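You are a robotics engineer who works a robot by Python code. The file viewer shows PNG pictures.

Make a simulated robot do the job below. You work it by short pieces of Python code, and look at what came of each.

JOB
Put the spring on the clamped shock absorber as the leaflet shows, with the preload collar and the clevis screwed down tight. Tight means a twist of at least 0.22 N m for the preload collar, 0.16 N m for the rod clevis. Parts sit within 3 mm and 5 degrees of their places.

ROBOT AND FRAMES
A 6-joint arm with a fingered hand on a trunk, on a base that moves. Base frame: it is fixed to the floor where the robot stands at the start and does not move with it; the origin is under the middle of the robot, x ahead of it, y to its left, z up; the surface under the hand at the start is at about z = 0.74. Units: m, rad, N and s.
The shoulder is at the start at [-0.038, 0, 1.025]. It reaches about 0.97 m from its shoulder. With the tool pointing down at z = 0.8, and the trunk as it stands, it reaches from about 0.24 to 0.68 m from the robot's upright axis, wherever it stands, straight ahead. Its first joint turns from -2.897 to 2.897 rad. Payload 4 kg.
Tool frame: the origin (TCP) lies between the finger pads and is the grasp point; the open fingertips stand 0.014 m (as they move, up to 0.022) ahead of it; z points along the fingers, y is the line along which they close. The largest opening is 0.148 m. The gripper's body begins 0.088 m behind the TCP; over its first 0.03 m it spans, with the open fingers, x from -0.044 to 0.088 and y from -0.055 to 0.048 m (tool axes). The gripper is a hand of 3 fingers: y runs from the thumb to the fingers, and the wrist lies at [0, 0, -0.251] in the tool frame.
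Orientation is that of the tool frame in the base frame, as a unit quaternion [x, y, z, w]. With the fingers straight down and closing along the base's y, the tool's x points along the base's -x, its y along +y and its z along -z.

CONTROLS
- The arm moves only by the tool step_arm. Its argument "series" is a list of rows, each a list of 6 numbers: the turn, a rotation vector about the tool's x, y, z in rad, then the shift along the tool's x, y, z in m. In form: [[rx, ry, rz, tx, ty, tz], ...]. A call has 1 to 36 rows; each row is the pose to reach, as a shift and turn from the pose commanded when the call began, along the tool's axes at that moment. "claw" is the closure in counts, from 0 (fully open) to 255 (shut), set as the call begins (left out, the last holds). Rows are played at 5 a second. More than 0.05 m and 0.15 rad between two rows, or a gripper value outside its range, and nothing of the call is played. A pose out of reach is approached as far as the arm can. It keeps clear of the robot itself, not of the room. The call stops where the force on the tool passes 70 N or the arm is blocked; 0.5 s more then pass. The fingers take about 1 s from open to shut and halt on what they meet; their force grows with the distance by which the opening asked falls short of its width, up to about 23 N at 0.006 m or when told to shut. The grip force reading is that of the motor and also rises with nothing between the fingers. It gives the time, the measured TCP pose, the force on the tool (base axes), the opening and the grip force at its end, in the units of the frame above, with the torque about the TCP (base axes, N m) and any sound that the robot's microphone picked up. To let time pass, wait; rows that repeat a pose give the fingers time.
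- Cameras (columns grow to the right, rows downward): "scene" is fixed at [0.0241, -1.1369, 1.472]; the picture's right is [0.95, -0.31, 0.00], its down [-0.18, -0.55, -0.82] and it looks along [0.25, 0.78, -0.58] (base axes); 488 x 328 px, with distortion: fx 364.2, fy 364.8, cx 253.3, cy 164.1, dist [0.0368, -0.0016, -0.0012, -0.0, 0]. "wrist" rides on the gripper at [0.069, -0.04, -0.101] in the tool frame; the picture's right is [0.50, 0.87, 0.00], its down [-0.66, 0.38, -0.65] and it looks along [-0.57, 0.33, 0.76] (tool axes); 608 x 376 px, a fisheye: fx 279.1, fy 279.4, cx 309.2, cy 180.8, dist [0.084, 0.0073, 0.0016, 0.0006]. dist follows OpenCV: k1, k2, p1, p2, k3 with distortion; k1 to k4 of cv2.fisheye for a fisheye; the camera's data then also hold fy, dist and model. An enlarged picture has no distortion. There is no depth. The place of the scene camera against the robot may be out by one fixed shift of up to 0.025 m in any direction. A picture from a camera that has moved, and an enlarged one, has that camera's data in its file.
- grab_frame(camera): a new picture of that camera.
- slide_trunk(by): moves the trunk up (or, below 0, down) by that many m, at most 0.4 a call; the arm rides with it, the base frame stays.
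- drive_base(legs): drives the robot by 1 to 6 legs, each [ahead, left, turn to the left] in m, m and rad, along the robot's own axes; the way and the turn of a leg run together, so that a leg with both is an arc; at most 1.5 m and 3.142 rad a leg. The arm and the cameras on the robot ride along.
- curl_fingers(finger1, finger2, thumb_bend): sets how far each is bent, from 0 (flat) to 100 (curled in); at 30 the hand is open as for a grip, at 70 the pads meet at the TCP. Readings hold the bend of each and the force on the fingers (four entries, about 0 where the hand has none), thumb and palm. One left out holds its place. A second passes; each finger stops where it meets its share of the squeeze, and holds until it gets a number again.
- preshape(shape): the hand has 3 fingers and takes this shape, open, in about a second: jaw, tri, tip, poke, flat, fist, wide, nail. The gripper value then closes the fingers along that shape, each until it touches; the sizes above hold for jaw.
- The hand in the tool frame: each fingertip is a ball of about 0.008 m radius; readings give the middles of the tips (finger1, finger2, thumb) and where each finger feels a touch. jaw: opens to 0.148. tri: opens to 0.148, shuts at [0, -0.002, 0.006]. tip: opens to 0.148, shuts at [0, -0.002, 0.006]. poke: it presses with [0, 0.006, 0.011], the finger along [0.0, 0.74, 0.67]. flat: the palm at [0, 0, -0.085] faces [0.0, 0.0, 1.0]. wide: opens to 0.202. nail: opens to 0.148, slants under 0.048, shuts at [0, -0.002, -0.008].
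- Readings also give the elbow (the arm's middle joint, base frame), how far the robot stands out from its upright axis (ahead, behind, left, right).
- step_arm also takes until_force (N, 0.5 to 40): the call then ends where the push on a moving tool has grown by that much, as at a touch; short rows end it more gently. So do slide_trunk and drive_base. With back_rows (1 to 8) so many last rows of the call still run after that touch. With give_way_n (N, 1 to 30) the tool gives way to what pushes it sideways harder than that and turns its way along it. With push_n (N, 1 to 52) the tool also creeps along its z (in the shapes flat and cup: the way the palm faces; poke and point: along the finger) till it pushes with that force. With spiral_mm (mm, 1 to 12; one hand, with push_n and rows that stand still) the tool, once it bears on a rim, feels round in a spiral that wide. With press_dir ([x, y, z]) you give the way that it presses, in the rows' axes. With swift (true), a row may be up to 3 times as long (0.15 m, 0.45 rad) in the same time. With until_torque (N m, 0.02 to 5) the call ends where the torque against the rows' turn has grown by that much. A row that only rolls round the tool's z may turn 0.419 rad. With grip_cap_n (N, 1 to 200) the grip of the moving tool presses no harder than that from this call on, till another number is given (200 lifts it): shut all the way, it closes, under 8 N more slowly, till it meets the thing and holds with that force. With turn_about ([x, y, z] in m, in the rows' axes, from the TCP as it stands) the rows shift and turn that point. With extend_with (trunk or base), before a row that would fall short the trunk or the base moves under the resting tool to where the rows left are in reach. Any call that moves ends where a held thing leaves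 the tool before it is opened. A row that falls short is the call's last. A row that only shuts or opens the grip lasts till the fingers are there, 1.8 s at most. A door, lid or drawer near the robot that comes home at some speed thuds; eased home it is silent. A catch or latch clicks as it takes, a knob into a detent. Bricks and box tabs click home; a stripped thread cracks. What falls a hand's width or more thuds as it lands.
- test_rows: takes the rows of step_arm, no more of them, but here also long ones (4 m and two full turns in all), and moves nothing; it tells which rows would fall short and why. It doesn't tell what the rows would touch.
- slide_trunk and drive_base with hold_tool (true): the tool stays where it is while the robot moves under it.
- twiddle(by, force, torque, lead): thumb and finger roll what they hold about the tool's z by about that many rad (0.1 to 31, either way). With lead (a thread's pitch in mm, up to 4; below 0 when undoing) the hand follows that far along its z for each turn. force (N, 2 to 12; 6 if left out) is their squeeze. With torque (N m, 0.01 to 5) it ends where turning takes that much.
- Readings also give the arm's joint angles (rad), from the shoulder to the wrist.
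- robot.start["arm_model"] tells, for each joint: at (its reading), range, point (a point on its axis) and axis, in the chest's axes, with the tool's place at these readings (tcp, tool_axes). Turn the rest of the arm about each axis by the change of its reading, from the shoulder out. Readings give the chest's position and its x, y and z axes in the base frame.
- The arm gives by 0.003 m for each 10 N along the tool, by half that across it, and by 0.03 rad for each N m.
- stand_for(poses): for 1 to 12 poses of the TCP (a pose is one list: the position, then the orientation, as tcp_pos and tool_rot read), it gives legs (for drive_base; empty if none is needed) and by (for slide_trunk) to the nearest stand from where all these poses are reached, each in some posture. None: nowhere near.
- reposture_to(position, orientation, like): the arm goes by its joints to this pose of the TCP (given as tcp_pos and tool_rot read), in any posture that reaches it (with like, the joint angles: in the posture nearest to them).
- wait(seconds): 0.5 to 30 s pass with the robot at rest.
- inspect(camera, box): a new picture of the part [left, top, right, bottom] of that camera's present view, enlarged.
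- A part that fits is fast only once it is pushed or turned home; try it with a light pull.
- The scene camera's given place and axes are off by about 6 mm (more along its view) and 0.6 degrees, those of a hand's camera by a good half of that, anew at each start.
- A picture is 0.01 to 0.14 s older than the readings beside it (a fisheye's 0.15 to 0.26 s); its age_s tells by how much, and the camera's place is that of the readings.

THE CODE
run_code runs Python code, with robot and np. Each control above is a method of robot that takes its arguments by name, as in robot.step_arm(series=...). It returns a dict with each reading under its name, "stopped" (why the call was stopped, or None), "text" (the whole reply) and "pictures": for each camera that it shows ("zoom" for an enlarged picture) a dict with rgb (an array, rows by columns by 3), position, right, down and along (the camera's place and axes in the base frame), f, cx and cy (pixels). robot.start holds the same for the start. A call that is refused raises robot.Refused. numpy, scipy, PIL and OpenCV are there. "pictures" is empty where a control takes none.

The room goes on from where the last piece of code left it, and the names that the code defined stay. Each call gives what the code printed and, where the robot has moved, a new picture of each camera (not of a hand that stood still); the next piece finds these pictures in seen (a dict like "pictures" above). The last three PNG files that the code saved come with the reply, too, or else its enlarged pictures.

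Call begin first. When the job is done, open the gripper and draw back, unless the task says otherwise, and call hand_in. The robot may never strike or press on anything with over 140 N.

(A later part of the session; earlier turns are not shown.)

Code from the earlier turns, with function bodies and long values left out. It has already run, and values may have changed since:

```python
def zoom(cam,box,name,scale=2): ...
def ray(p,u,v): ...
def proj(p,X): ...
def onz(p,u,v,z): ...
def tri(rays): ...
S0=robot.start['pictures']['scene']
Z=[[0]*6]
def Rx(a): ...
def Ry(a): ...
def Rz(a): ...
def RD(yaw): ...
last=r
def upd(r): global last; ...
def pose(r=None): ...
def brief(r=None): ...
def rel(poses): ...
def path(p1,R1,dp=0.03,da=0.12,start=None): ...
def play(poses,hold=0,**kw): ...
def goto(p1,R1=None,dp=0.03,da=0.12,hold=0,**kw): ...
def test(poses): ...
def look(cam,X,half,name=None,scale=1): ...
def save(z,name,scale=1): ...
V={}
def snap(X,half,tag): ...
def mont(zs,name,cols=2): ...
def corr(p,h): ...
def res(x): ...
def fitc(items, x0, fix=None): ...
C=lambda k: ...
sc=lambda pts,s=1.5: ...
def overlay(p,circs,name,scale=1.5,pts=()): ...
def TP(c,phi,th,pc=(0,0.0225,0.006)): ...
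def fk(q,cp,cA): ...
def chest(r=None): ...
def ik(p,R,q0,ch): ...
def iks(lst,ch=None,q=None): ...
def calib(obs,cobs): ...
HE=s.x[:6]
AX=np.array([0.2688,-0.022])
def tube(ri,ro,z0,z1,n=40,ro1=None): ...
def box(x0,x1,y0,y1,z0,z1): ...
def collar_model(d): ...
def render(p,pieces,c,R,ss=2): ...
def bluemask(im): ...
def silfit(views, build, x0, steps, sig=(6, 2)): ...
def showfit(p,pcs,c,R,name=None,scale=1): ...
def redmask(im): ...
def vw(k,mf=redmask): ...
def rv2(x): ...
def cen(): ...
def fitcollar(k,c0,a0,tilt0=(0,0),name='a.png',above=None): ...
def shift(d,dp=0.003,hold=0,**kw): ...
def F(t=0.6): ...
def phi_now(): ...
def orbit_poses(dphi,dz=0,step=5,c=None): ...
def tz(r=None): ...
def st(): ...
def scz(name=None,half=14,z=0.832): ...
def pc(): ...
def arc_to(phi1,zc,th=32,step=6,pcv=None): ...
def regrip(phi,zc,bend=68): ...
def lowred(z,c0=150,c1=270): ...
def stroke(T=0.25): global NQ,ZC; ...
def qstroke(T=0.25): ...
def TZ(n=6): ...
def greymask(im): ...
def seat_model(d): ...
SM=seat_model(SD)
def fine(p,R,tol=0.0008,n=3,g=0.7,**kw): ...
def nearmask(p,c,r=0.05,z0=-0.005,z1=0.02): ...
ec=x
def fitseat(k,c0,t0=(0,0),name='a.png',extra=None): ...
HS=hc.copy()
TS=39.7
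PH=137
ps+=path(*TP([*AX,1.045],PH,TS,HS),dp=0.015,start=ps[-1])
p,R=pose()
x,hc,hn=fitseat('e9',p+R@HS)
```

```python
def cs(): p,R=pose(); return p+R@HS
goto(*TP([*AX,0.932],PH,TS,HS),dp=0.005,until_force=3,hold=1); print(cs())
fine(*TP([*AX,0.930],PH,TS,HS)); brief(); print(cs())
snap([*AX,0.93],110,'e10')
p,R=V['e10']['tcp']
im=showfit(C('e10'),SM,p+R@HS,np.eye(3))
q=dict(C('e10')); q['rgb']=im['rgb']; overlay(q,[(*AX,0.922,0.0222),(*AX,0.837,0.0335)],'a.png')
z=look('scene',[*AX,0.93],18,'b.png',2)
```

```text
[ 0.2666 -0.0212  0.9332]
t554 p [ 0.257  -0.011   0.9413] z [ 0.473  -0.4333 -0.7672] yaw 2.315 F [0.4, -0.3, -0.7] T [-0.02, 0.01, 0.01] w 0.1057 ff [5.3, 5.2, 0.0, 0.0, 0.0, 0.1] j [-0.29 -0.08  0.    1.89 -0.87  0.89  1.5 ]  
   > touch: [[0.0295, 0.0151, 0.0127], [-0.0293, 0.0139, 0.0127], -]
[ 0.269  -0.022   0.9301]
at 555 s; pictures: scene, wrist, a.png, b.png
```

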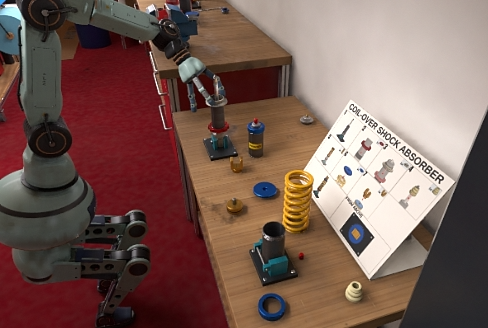

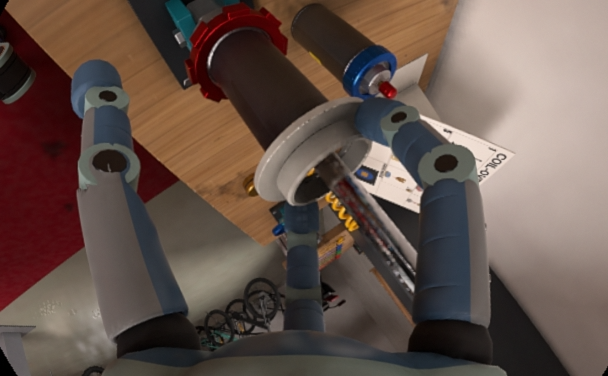

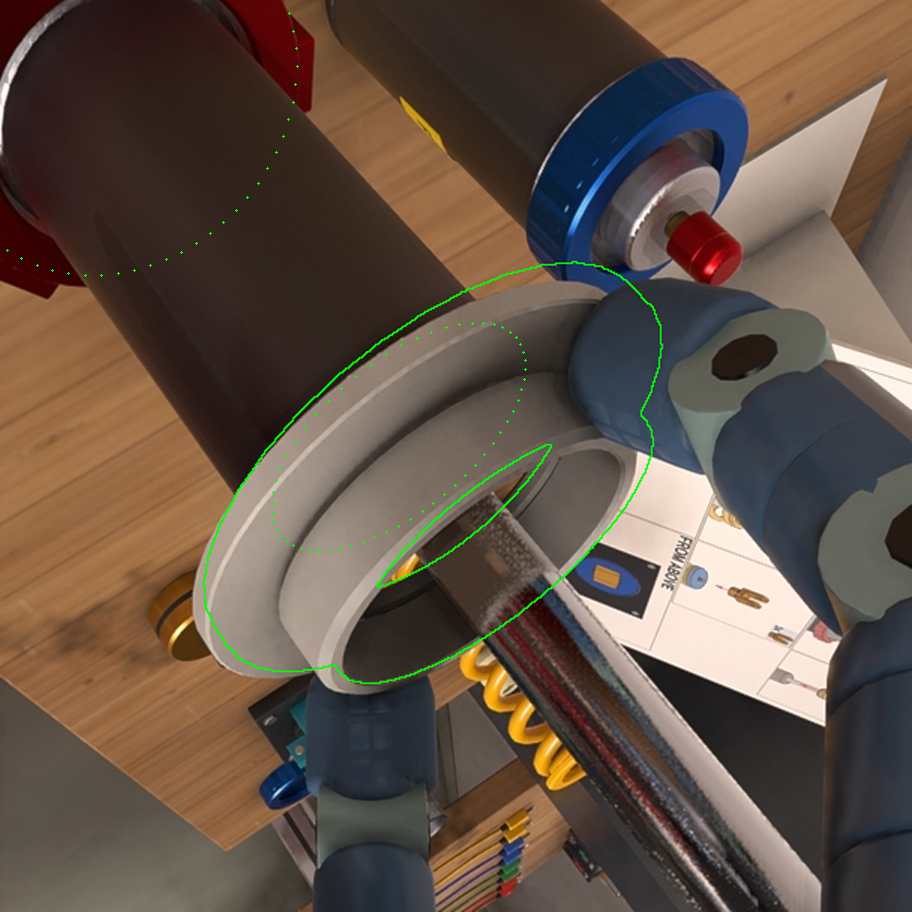

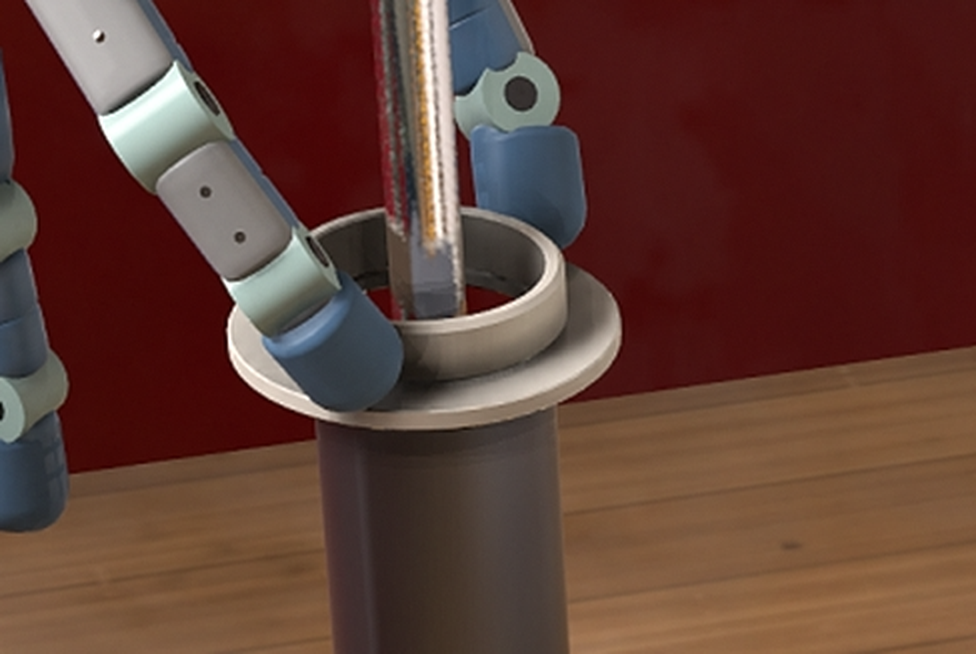

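```python
q=C('e10'); im=q['rgb'].astype(float)
m=((im[...,2]>0.66*im[...,0])&(im[...,2]<1.05*im[...,0])&(im[...,0]>62)).astype(np.float32)
yy,xx=np.mgrid[:608,:608]
ig=bluemask(q['rgb'])|~nearmask(q,p+R@HS,0.044)|((xx>330)&(yy>310))|(render(q,tube(0,0.027,0.013,0.016),p+R@HS,np.eye(3))>0)
x,e=silfit([(q,m,ig)],lambda x:(SM,x[:3],rv2(x[3:5])),[*(p+R@HS),0,0],[2e-4]*3+[.01]*2,sig=(6,3,2)); print(x[:3],np.degrees(x[3:]),e,R.T@(x[:3]-p))
showfit(q,SM,x[:3],rv2(x[3:5]),'a.png',1.5)
# body silhouette lines: distance of the tangent rays from the axis
for uv in [(235,490),(90,285),(468,298),(300,112)]:
    o,d=ray(q,uv[0]/1.5,uv[1]/1.5); n=np.cross(d,[0,0,1]); n/=np.linalg.norm(n); print(uv,n[:2],(np.r_[AX,0]-o)@n)
print(R.T@(V['e10']['position']-p),V['e8']['tcp'][1].T@(V['e8']['position']-V['e8']['tcp'][0]))
```

```text
[ 0.267  -0.0235  0.9298] [ 1.0881 -0.0386] 1115.9256591796875 [-0.0025  0.0047  0.0189]
(235, 490) [-0.9945 -0.1046] -0.023771719544582785
(90, 285) [-0.9944 -0.1054] -0.023666954743760314
(468, 298) [-0.9055 -0.4243] 0.021043421705865147
(300, 112) [-0.9044 -0.4267] 0.021401471122657688
[ 0.0664 -0.0414 -0.1001] [ 0.0686 -0.0402 -0.0992]
at 555 s; pictures: a.png
```

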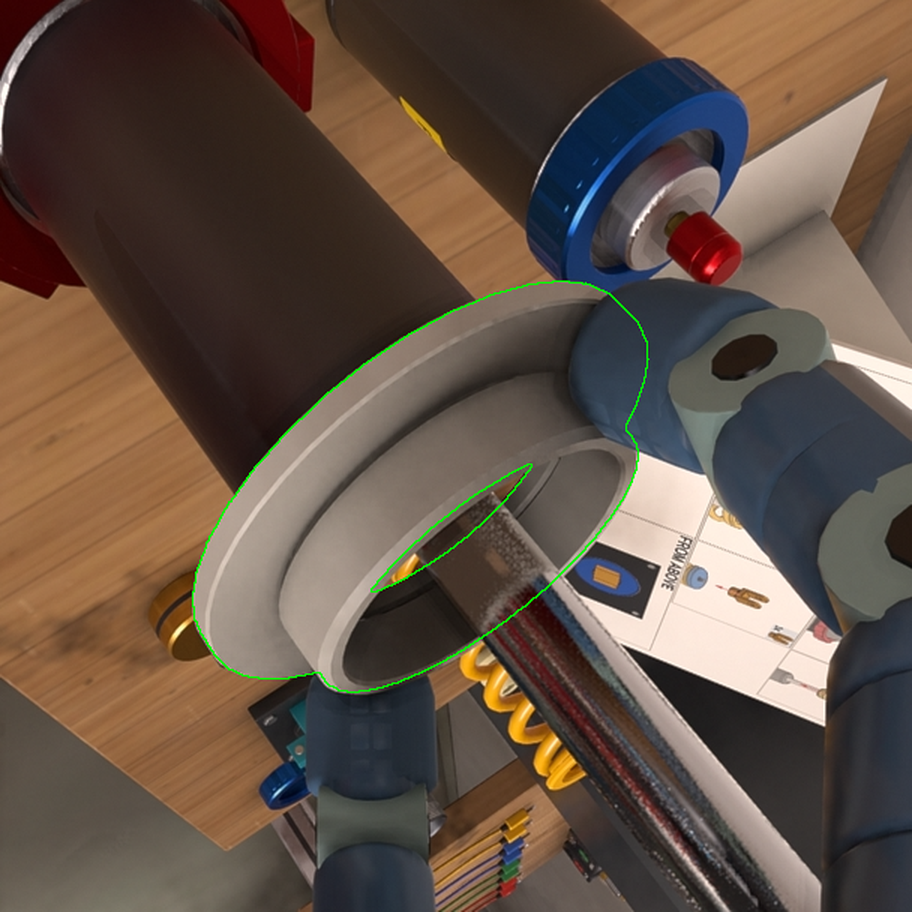

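```python
r=shift([0.0003,0.0005,-0.025],0.0015,until_force=2.5); brief(); print(cs(),F())
snap([*AX,cs()[2]],110,'e11'); save(V['e11'],'a.png',1.5)
z=look('scene',[*AX,0.91],18,'b.png',2)
```

```text
t559 p [ 0.2585 -0.0101  0.9169] z [ 0.473  -0.4333 -0.7672] yaw 2.315 F [-0.3, -0.7, -0.1] T [-0.01, 0.0, -0.01] w 0.1062 ff [5.1, 5.3, 0.0, 0.1, 0.1, 0.0] j [-0.28 -0.06  0.    1.93 -0.92  0.84  1.57]  
   > touch: [[0.0285, 0.0157, 0.0124], [-0.028, 0.0145, 0.0115], -]
[ 0.2705 -0.0211  0.9057] [ 0.06  0.07 -0.2 ]
at 560 s; pictures: scene, wrist, a.png, b.png
```

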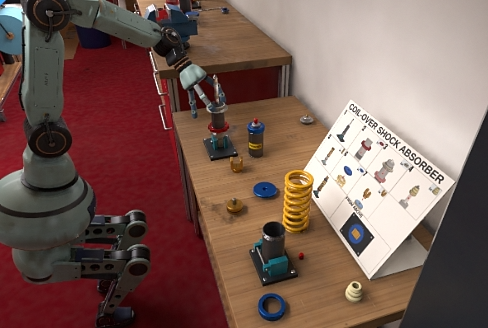

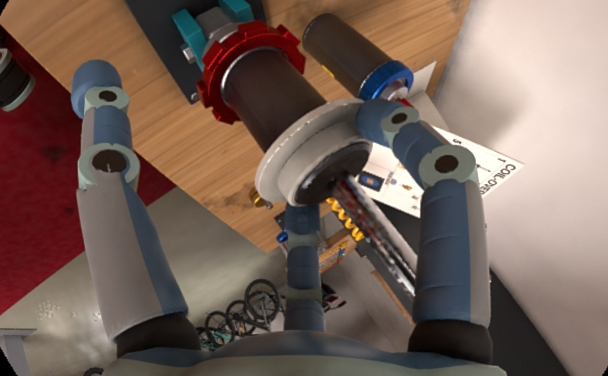

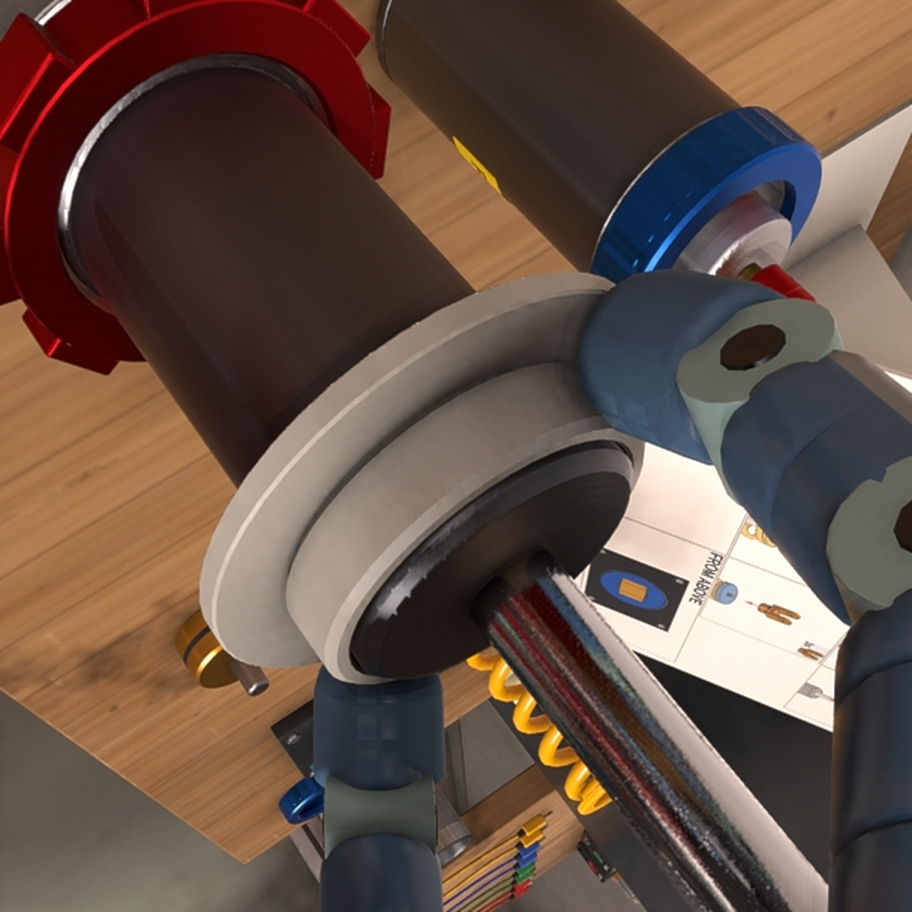

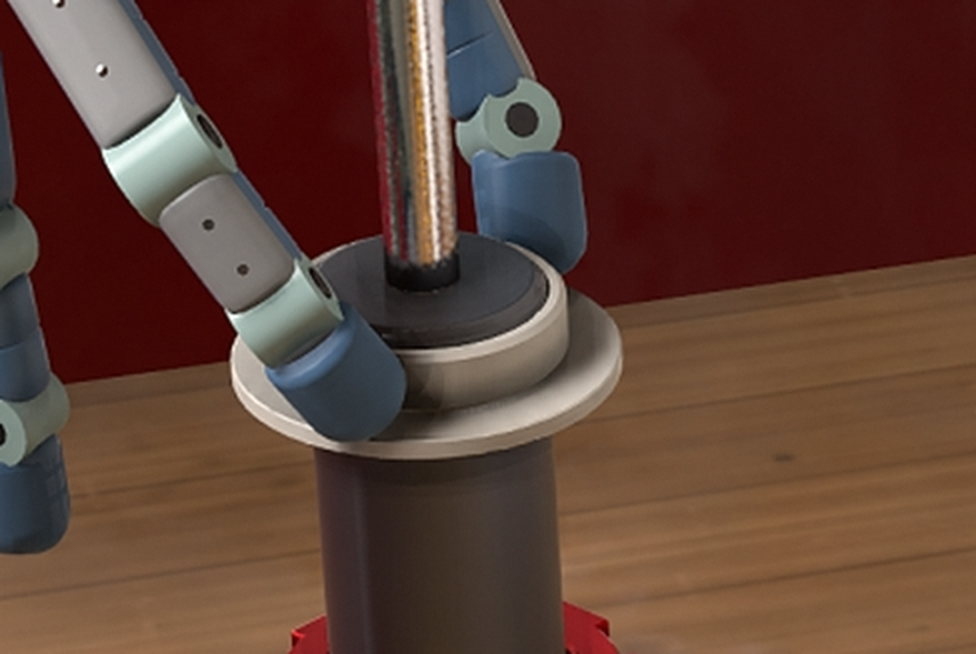

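```python
r=shift([-0.001,-0.0005,0.846-cs()[2]],0.003,until_force=4); brief(); print(cs(),F())
if not r['stopped']:
    r=shift([0,0,-0.016],0.001,until_force=3); brief(); print(cs(),F())
z=scz('b.png',16,0.84)
```

```text
t564 p [ 0.2554 -0.0121  0.8563] z [ 0.4732 -0.4327 -0.7674] yaw 2.314 F [1.6, 0.6, 0.2] T [0.05, 0.0, 0.04] w 0.1074 ff [6.1, 4.4, 0.1, 0.0, 0.0, 0.1] j [-0.27  0.02  0.    2.02 -1.05  0.74  1.76]  
   > touch: [[0.0296, 0.0157, 0.0132], [-0.0276, 0.015, 0.0131], -]
[ 0.2674 -0.023   0.8451] [1.38 0.82 0.33]
t568 p [ 0.2564 -0.0104  0.85  ] z [ 0.4714 -0.4342 -0.7677] yaw 2.316 F [0.2, 0.4, 1.9] T [-0.07, 0.0, 0.05] w 0.1073 ff [5.5, 4.9, 0.0, 0.0, 0.1, 0.0] j [-0.27  0.03  0.    2.03 -1.07  0.73  1.78] STOP: stopped in row 10: the force on the tool changed by as much as was asked; the commanded pose now lies on the row's line, as far along as the tool got
   > touch: [[0.0286, 0.0173, 0.0123], [-0.0302, 0.0155, 0.0146], -]
   > stopped in row 10: the force on the tool changed by as much as was asked; the commanded pose now lies on the row's line, as far along as the tool got
[ 0.2683 -0.0214  0.8388] [0.22 0.37 1.12]
at 568 s; pictures: scene, wrist, b.png
```

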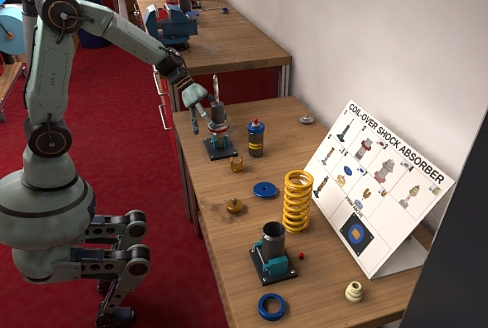

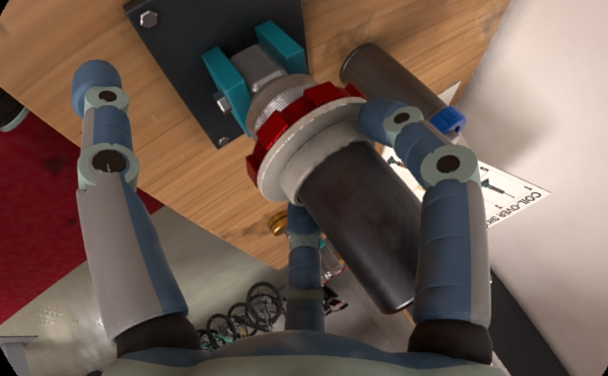

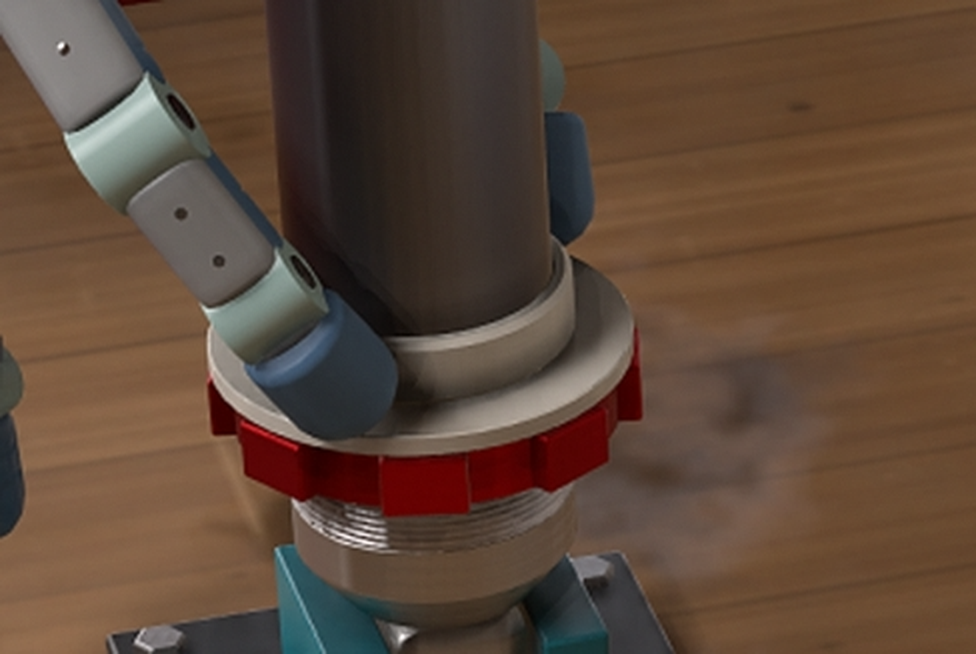

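```python
upd(robot.curl_fingers(finger1=42,finger2=42)); upd(robot.wait(seconds=0.5)); brief()
shift([0,0,0.012],0.006)
shift([-0.07*0.73,0.07*0.68,0.02],0.015); shift([-0.03,0.06,0.06],0.02); brief()
z=scz('a.png',16,0.84)
goto([0.2,0.17,1.0],RD(2.3),dp=0.02,da=0.08)
upd(robot.preshape(shape='jaw')); upd(robot.step_arm(series=Z*3,claw=100,grip_cap_n=8))
upd(robot.slide_trunk(by=0.13)); brief()
z=zoom('scene',[330,268,378,312],'b.png'); z=zoom('scene',[270,160,330,240],'c.png')
```

```text
t570 p [ 0.2564 -0.0105  0.8499] z [ 0.473  -0.4333 -0.7672] yaw 2.315 F [0.48, 0.21, -0.65] T [-0.04, -0.05, -0.03] w 0.1209 ff [0.1, 0.0, 0.1, 0.1, 0.1, 0.0] j [-0.27  0.03  0.    2.03 -1.07  0.73  1.78]  
t574 p [0.1753 0.0985 0.9445] z [ 0.4756 -0.4313 -0.7666] yaw 2.310 F [0.0, 0.0, -0.5] T [0.0, -0.01, 0.02] w 0.121 ff [0.0, 0.1, 0.1, 0.0, 0.0, 0.1] j [-0.68 -0.13  0.    1.99 -0.94  1.16  1.82]  
t581 p [0.1999 0.1662 1.1276] z [-0.0024  0.0055 -1.    ] yaw 2.307 F [-0.6, 0.3, -0.1] T [0.0, -0.02, 0.03] w 0.0905 ff [0.0, 0.1, 0.0, 0.0, 0.0, 0.0] j [-0.39  0.19  0.    1.26 -0.07  1.52  1.11]
at 581 s; pictures: scene, wrist, a.png, b.png, c.png
```

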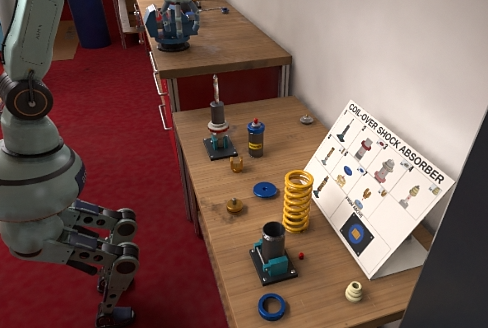

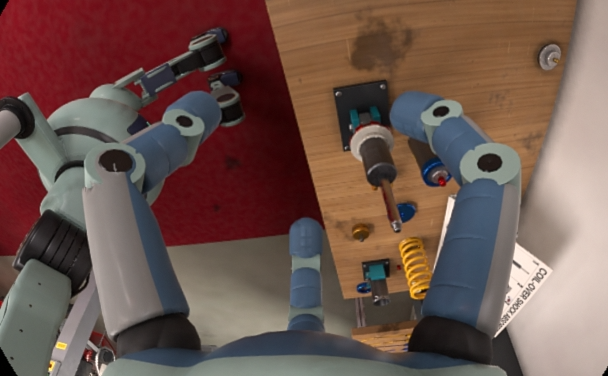

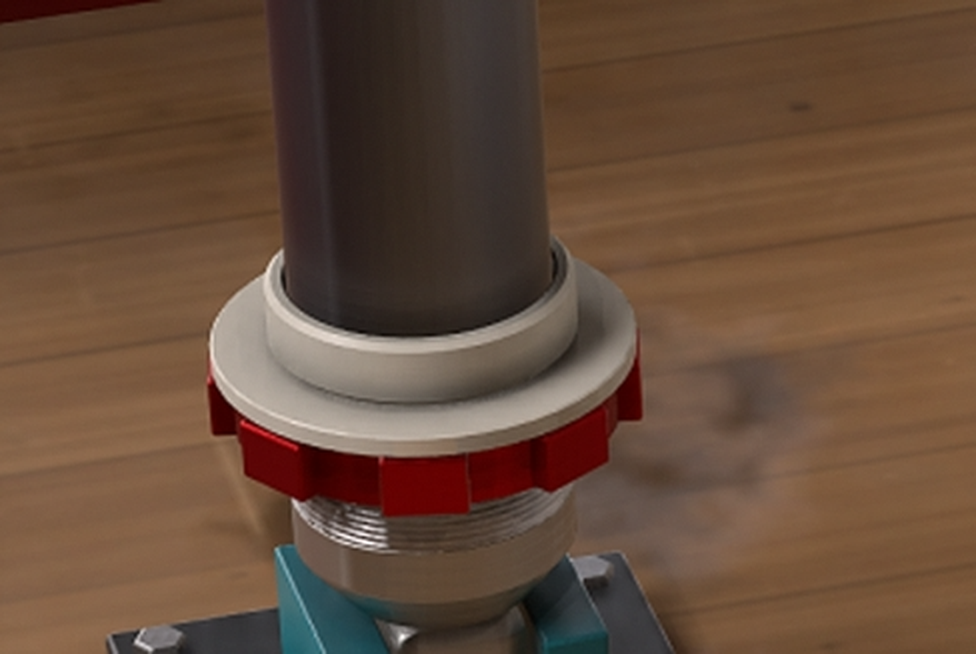

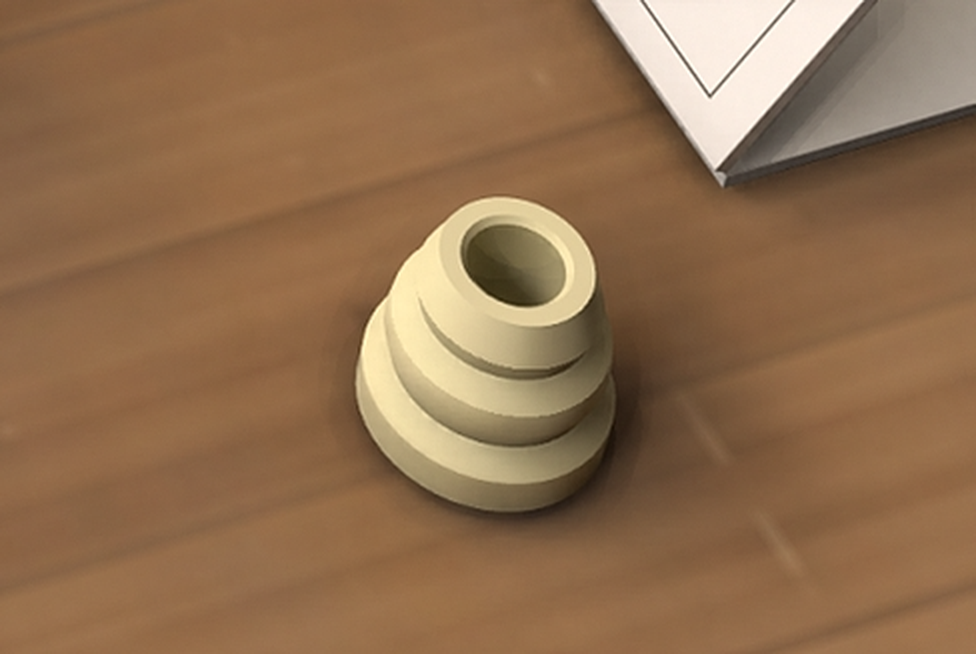

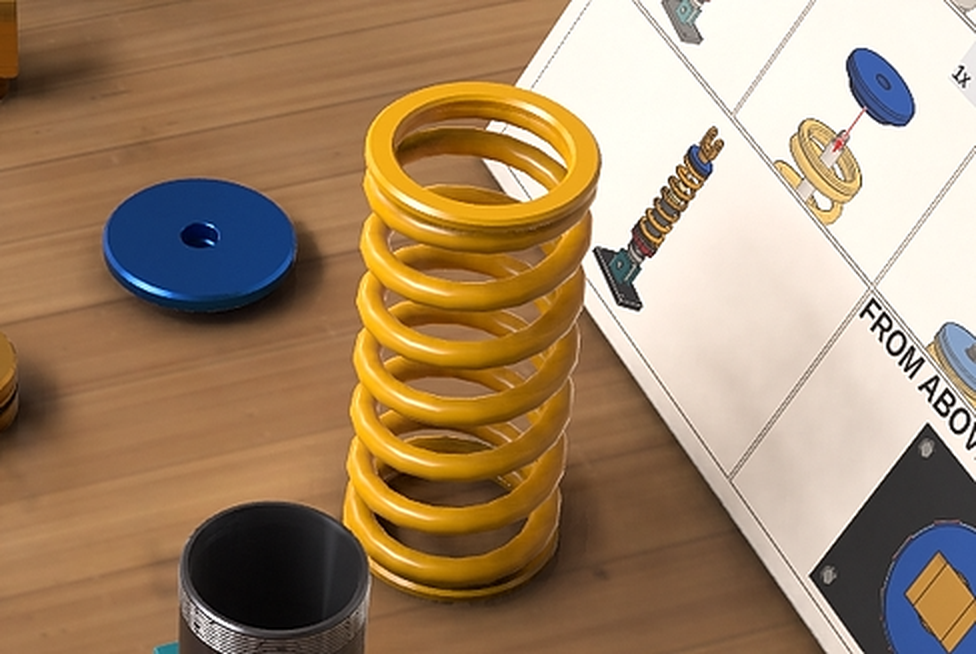

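```python
goto([0.2,0.0,1.14],RD(0.52),dp=0.03,da=0.14); brief()
upd(robot.drive_base(legs=[[0.1,-0.5,0]])); brief(); print(last['robot x, y, heading'])
upd(robot.step_arm(series=Z*4,claw=0))
snap([0.53,-0.48,0.82],150,'leaf')
save(V['leaf'],'a.png',2)
```

```text
t584 p [0.2001 0.0021 1.1398] z [ 0.0034 -0.003  -1.    ] yaw 0.516 F [-0.5, 0.8, -0.2] T [0.0, 0.0, 0.03] w 0.0905 ff [0.1, 0.1, 0.1, 0.0, 0.0, 0.1] j [-0.01  0.09  0.    1.35 -0.    1.51 -1.05]  
t589 p [ 0.2952 -0.5115  1.1402] z [ 0.0039 -0.001  -1.    ] yaw 0.530 F [0.3, -0.9, 0.2] T [0.0, 0.0, -0.03] w 0.0905 ff [0.0, 0.0, 0.0, 0.1, 0.0, 0.1] j [-0.01  0.09  0.    1.35 -0.    1.51 -1.05]  
[-0.1534, -0.5069, -0.022]
at 591 s; pictures: scene, wrist, a.png
```

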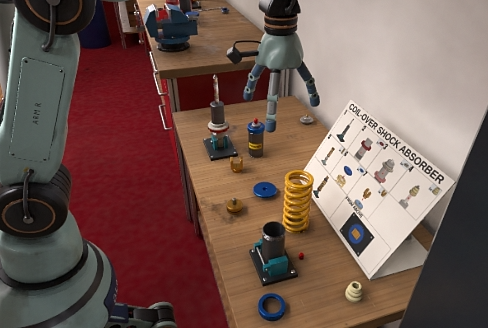

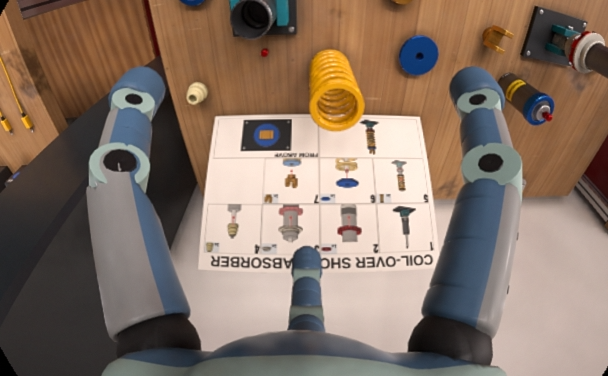

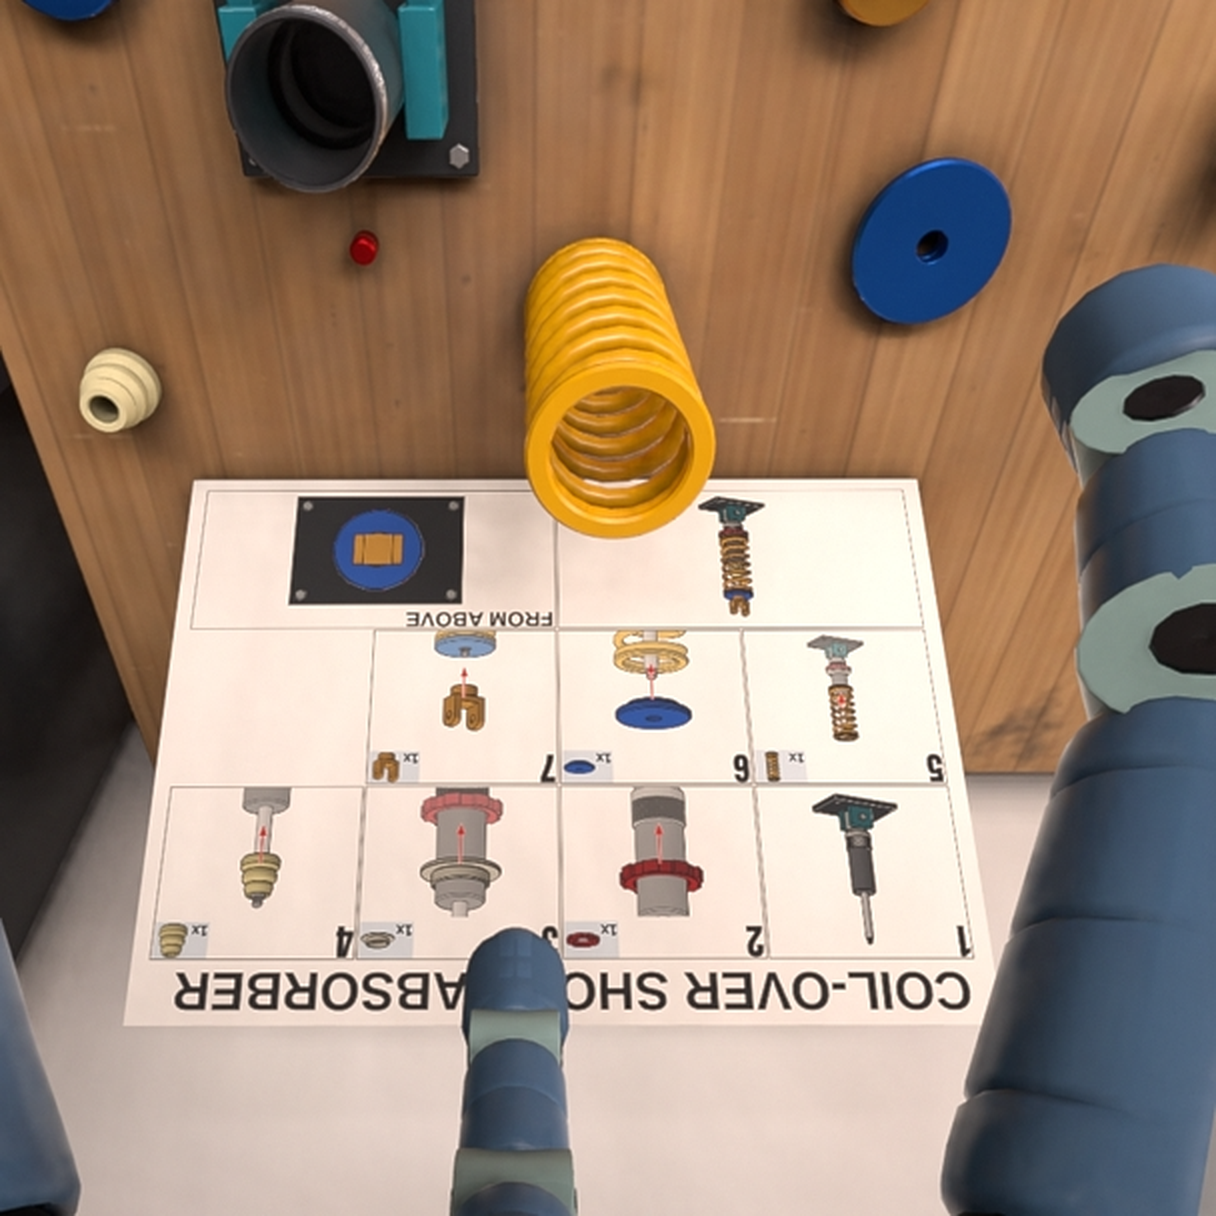

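```python
def zz(box):
    z=dict(robot.inspect(camera='wrist',box=box)['pictures']['zoom']); return z
def rot(z): return dict(rgb=z['rgb'][::-1,::-1])
a=zz([238,108,298,162]); b=zz([348,112,394,158]); c=zz([262,152,368,205]); d=zz([205,198,320,256])
mont([rot(a),rot(b),rot(c),rot(d)],'a.png')
V['sp1']=zz([295,42,380,135]); V['bs1']=zz([172,70,222,118]); V['rt1']=zz([388,28,450,86])
mont([V['sp1'],V['bs1']],'b.png')
```

```text
at 591 s; pictures: a.png, b.png
```

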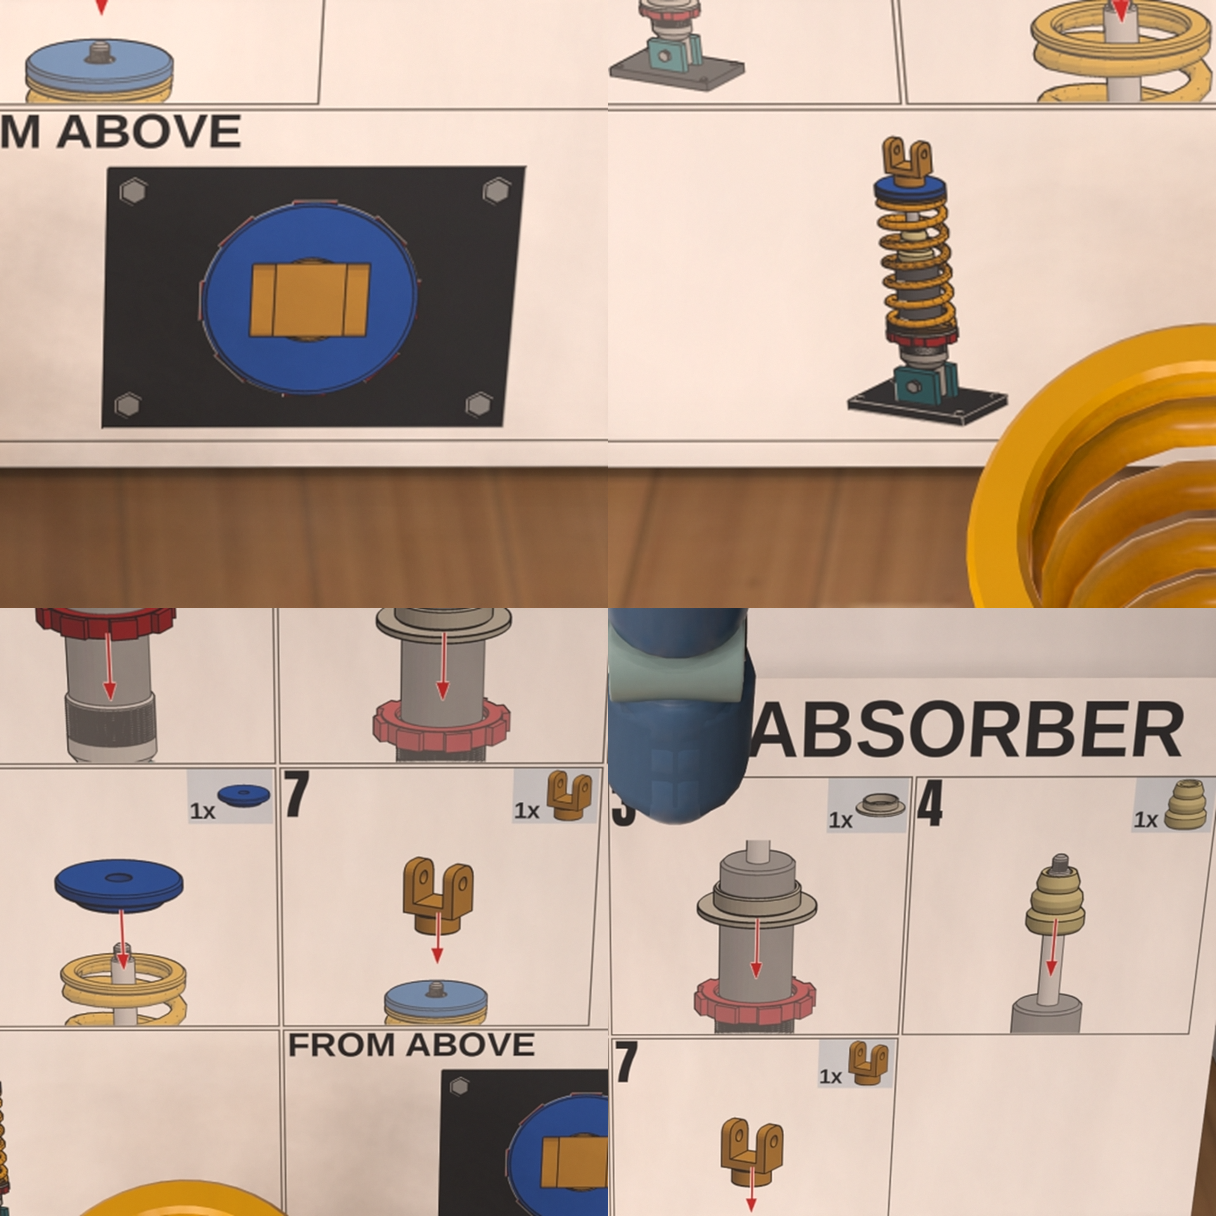

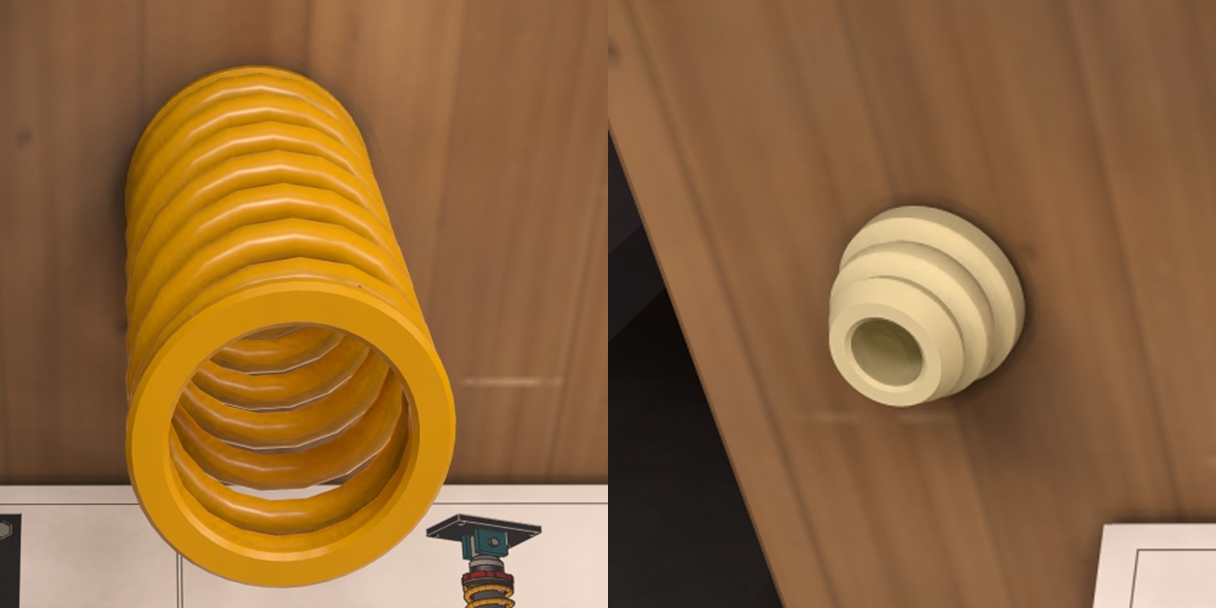

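```python
Wl=corr(seen['wrist'],HE)
print('bump',onz(C('bs1'),278,352,0.78),'table right edge',onz(C('bs1'),0,130,0.74),onz(C('bs1'),172,605,0.74),'leaflet corner',onz(C('bs1'),495,523,0.74))
print('leaflet top',tri([ray(C('leaf'),62,512),ray(S0,455,180)]))
print('tube top',tri([ray(C('leaf'),154,49),ray(S0,273.5,230)]))
goto([0.33,-0.66,1.06],RD(2.09),dp=0.02,da=0.14,claw=100); brief()
snap([0.42,-0.72,0.76],45,'bs2'); save(V['bs2'],'a.png')
```

```text
bump [ 0.4108 -0.7264  0.78  ] table right edge [ 0.3779 -0.7904  0.74  ] [ 0.4935 -0.791   0.74  ] leaflet corner [ 0.4714 -0.7051  0.74  ]
leaflet top (array([ 0.6028, -0.6959,  1.0114]), [0.002014781211587476, 0.002014781211587615])
tube top (array([ 0.2587, -0.5829,  0.8643]), [0.005789065830512139, 0.005789065830512165])
t594 p [ 0.3297 -0.6601  1.0624] z [-0.0017 -0.001  -1.    ] yaw 2.090 F [-0.4, 0.4, -0.4] T [-0.02, 0.02, 0.02] w 0.0903 ff [0.0, 0.0, 0.0, 0.0, 0.0, 0.0] j [0.3  0.27 0.   1.31 0.05 1.37 0.2 ]
at 594 s; pictures: scene, wrist, a.png
```

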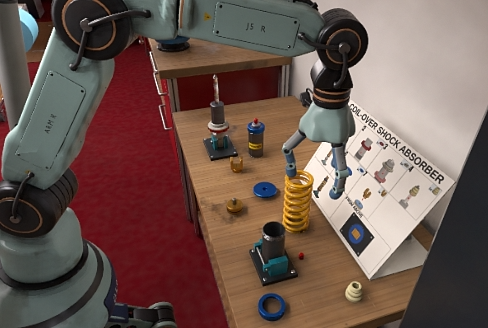

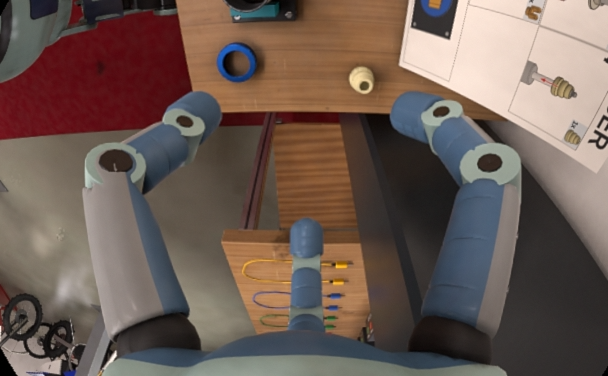

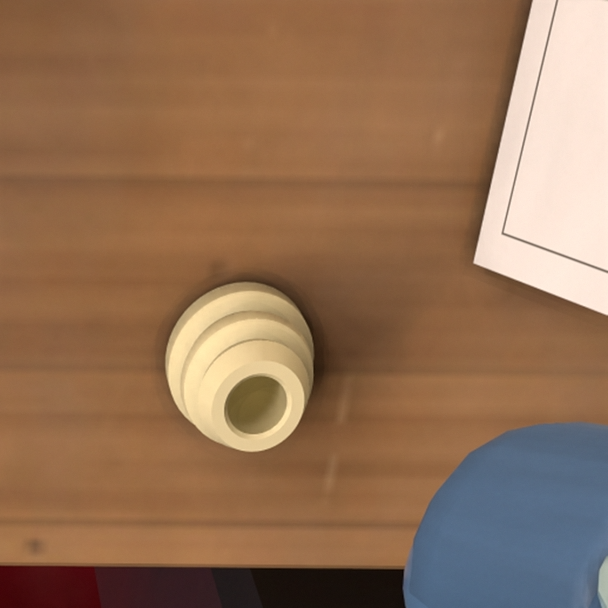

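```python
Wl=corr(seen['wrist'],HE)
def vline(a,b):
    (o1,d1),(o2,d2)=a,b
    t=np.linalg.solve(np.c_[d1[:2],-d2[:2]],(o2-o1)[:2]); return o1[:2]+t[0]*d1[:2]
for w in [(362,120),(385,230),(407,330),(343,120),(358,230)]:
    print(w,vline(ray(Wl,*w),ray(S0,445,207)),vline(ray(Wl,*w),ray(S0,488,100)))
print(tri([ray(C('bs1'),278,352),ray(C('bs2'),255,404)]))
zt=tri([ray(C('bs1'),278,352),ray(C('bs2'),255,404)])[0]
print(fitc([(C('bs2'),[(225,405),(286,403),(255,375),(255,434)])],[*zt,0.007],{2:zt[2]}))
print(fitc([(C('bs2'),[(212,408),(304,404),(257,362),(257,451)])],[*zt,0.007],{2:zt[2]}))
print(fitc([(C('bs2'),[(165,360),(314,355),(240,282),(185,308),(293,305)])],[*zt[:2],0.742,0.02],{2:0.742}))
```

```text
(362, 120) [ 0.4335 -0.8259] [ 0.4331 -0.8249]
(385, 230) [ 0.4241 -0.8331] [ 0.4237 -0.832 ]
(407, 330) [ 0.424  -0.8332] [ 0.4236 -0.8321]
(343, 120) [ 0.4034 -0.8489] [ 0.4031 -0.8478]
(358, 230) [ 0.3962 -0.8543] [ 0.396  -0.8532]
(array([ 0.417 , -0.7331,  0.7656]), [2.9829963733457697e-05, 2.9829963733530698e-05])
(array([ 0.4172, -0.7333,  0.7656,  0.0078]), array([ 0.,  0., -0., -0.]))
(array([ 0.4179, -0.7339,  0.7656,  0.0118]), array([ 0.,  0., -0., -0.]))
(array([ 0.4157, -0.7303,  0.742 ,  0.0198]), array([-0.5,  0.5,  0.2,  0.6, -0.8]))
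at 594 s; pictures: none, as the robot has not moved
```

```python
bc=np.array([0.415,-0.7295])
print(test([(np.r_[bc,0.9],RD(1.4)),(np.r_[bc,0.765],RD(1.4))]))
goto([0.385,-0.70,0.92],RD(1.4),dp=0.02,claw=140); brief()
snap([*bc,0.76],45,'bs3')
goto([*bc,0.83],RD(1.4),dp=0.015,until_force=4,hold=1); brief(); print(last['fingertips'])
snap([*bc,0.76],60,'bs4'); mont([V['bs3'],V['bs4']],'a.png')
V['bsS']=look('scene',[*bc,0.76],16,'b.png',2)
```

```text
every row is in reach
fingertips at the last pose, as now bent (base frame): [[0.434, -0.678, 0.757], [0.449, -0.769, 0.757], [0.363, -0.737, 0.757]]
t596 p [ 0.3857 -0.7002  0.9187] z [-0.0013 -0.0015 -1.    ] yaw 1.401 F [-0.2, 0.2, 0.0] T [-0.02, 0.02, 0.0] w 0.0654 ff [0.1, 0.0, 0.0, 0.0, 0.0, 0.1] j [ 0.32  0.55  0.    1.26  0.06  1.15 -0.53]  
t601 p [ 0.414  -0.7288  0.8303] z [-0.0005  0.0056 -1.    ] yaw 1.402 F [0.8, -0.1, 0.4] T [0.01, 0.0, 0.03] w 0.0654 ff [0.0, 0.0, 0.0, 0.0, 0.0, 0.0] j [ 0.34  0.76  0.    1.13  0.08  1.07 -0.56]  
[[0.0352, 0.021, 0.0055], [-0.0366, 0.0197, 0.0053], [0.0002, -0.0409, 0.0066]]
at 602 s; pictures: scene, wrist, a.png, b.png
```

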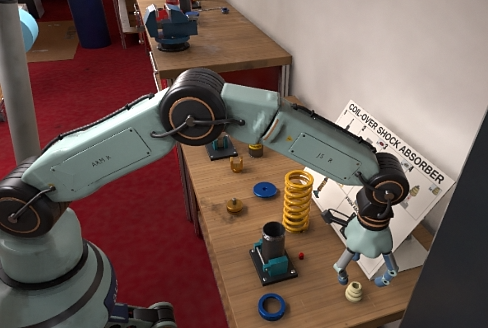

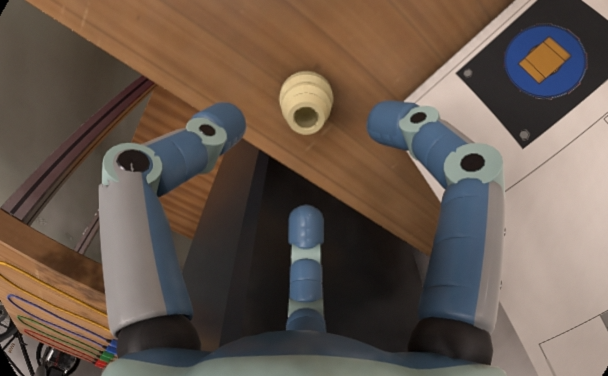

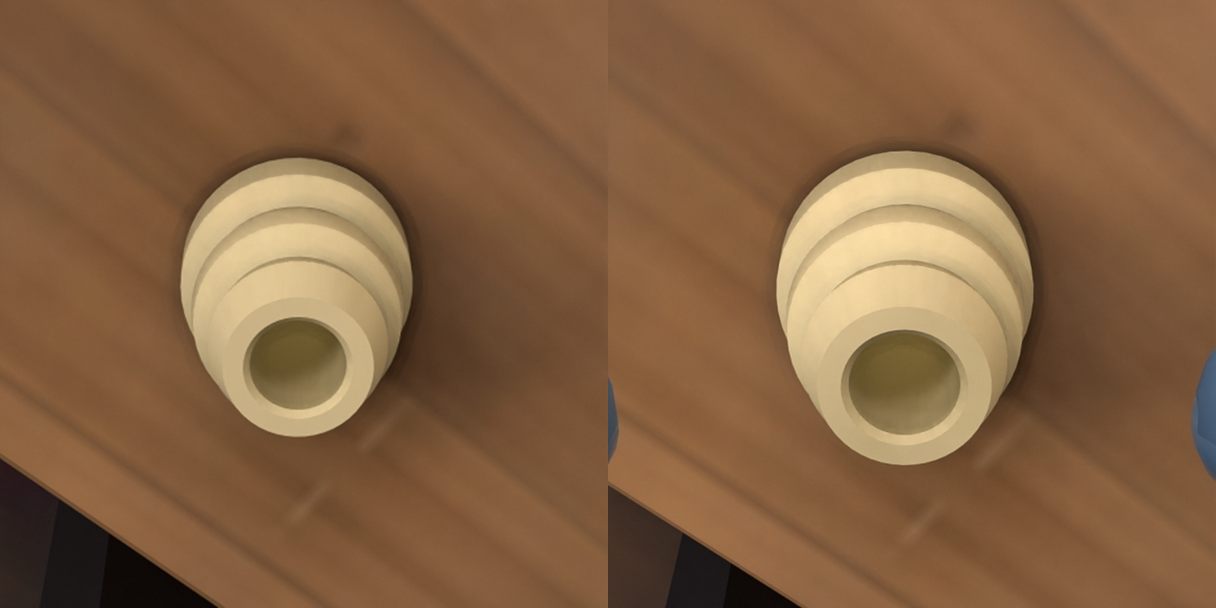

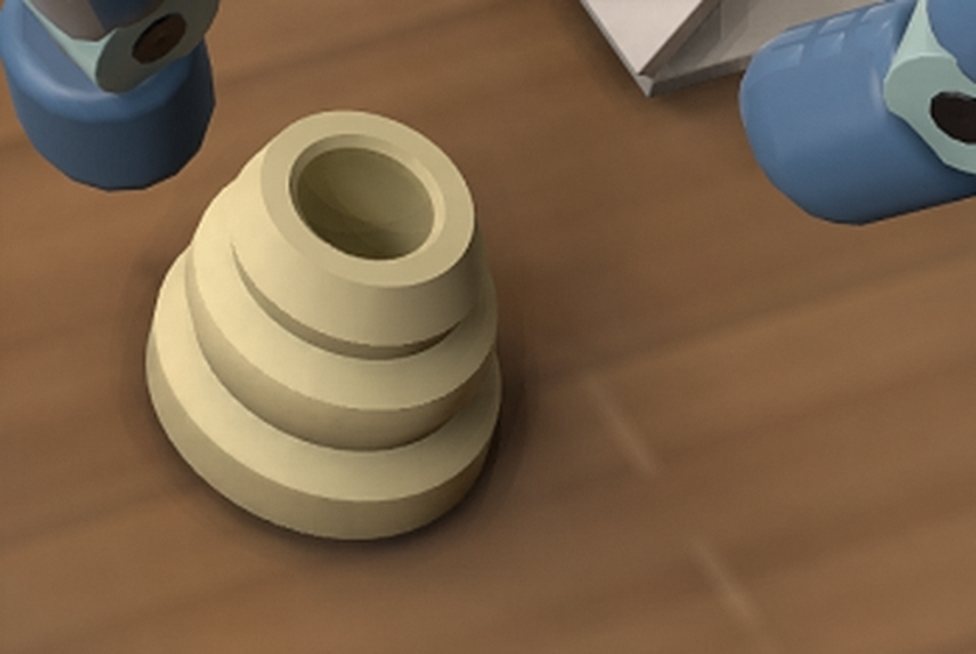

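```python
for k,base,top,hole in [('bs4',[(297,151),(210,185),(385,185),(176,243),(419,243)],[(210,385),(383,385),(297,307),(297,464)],[(241,383),(352,383),(297,435),(297,330)]),
                   ('bs3',[(297,157),(217,188),(377,189),(186,245),(407,245)],[(222,367),(374,367),(298,297),(298,436)],[(250,364),(346,364),(298,409),(298,318)])]:
    f,e=fitc([(C(k),base)],[*bc,0.74,0.02],{2:0.74}); print(f,e)
    print(fitc([(C(k),top)],[*f[:2],0.78,0.012],{0:f[0],1:f[1]}),fitc([(C(k),hole)],[*f[:2],0.78,0.012],{0:f[0],1:f[1]}))
    if k=='bs4':
        b4=f[:2]
        for nm,pts in [('r1',[(297,169),(169,290),(425,290)]),('r2',[(297,221),(179,328),(414,328)]),('r3',[(297,264),(194,360),(399,360)])]:
            print(nm,fitc([(C(k),pts)],[*f[:2],0.76,0.016],{0:f[0],1:f[1]}))
```

```text
[ 0.4154 -0.7293  0.74    0.0192] [-0.  0.  0.  0. -0.]
(array([ 0.4154, -0.7293,  0.7754,  0.0116]), array([ 0. , -0.1,  0. ,  0. ])) (array([ 0.4154, -0.7293,  0.774 ,  0.0076]), array([-0.1, -0.2,  0.2,  0.2]))
r1 (array([ 0.4154, -0.7293,  0.7472,  0.0192]), array([ 0. ,  0.1, -0.1]))
r2 (array([ 0.4154, -0.7293,  0.76  ,  0.0167]), array([ 0. ,  0.1, -0.1]))
r3 (array([ 0.4154, -0.7293,  0.768 ,  0.0141]), array([ 0. ,  0.1, -0.1]))
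[ 0.4143 -0.7285  0.74    0.0188] [-0.   0.1 -0.  -0.   0. ]
(array([ 0.4143, -0.7285,  0.776 ,  0.0115]), array([ 0.1, -0. , -0. , -0. ])) (array([ 0.4143, -0.7285,  0.7746,  0.0074]), array([-0. , -0.2,  0.1,  0.1]))
at 602 s; pictures: none, as the robot has not moved
```

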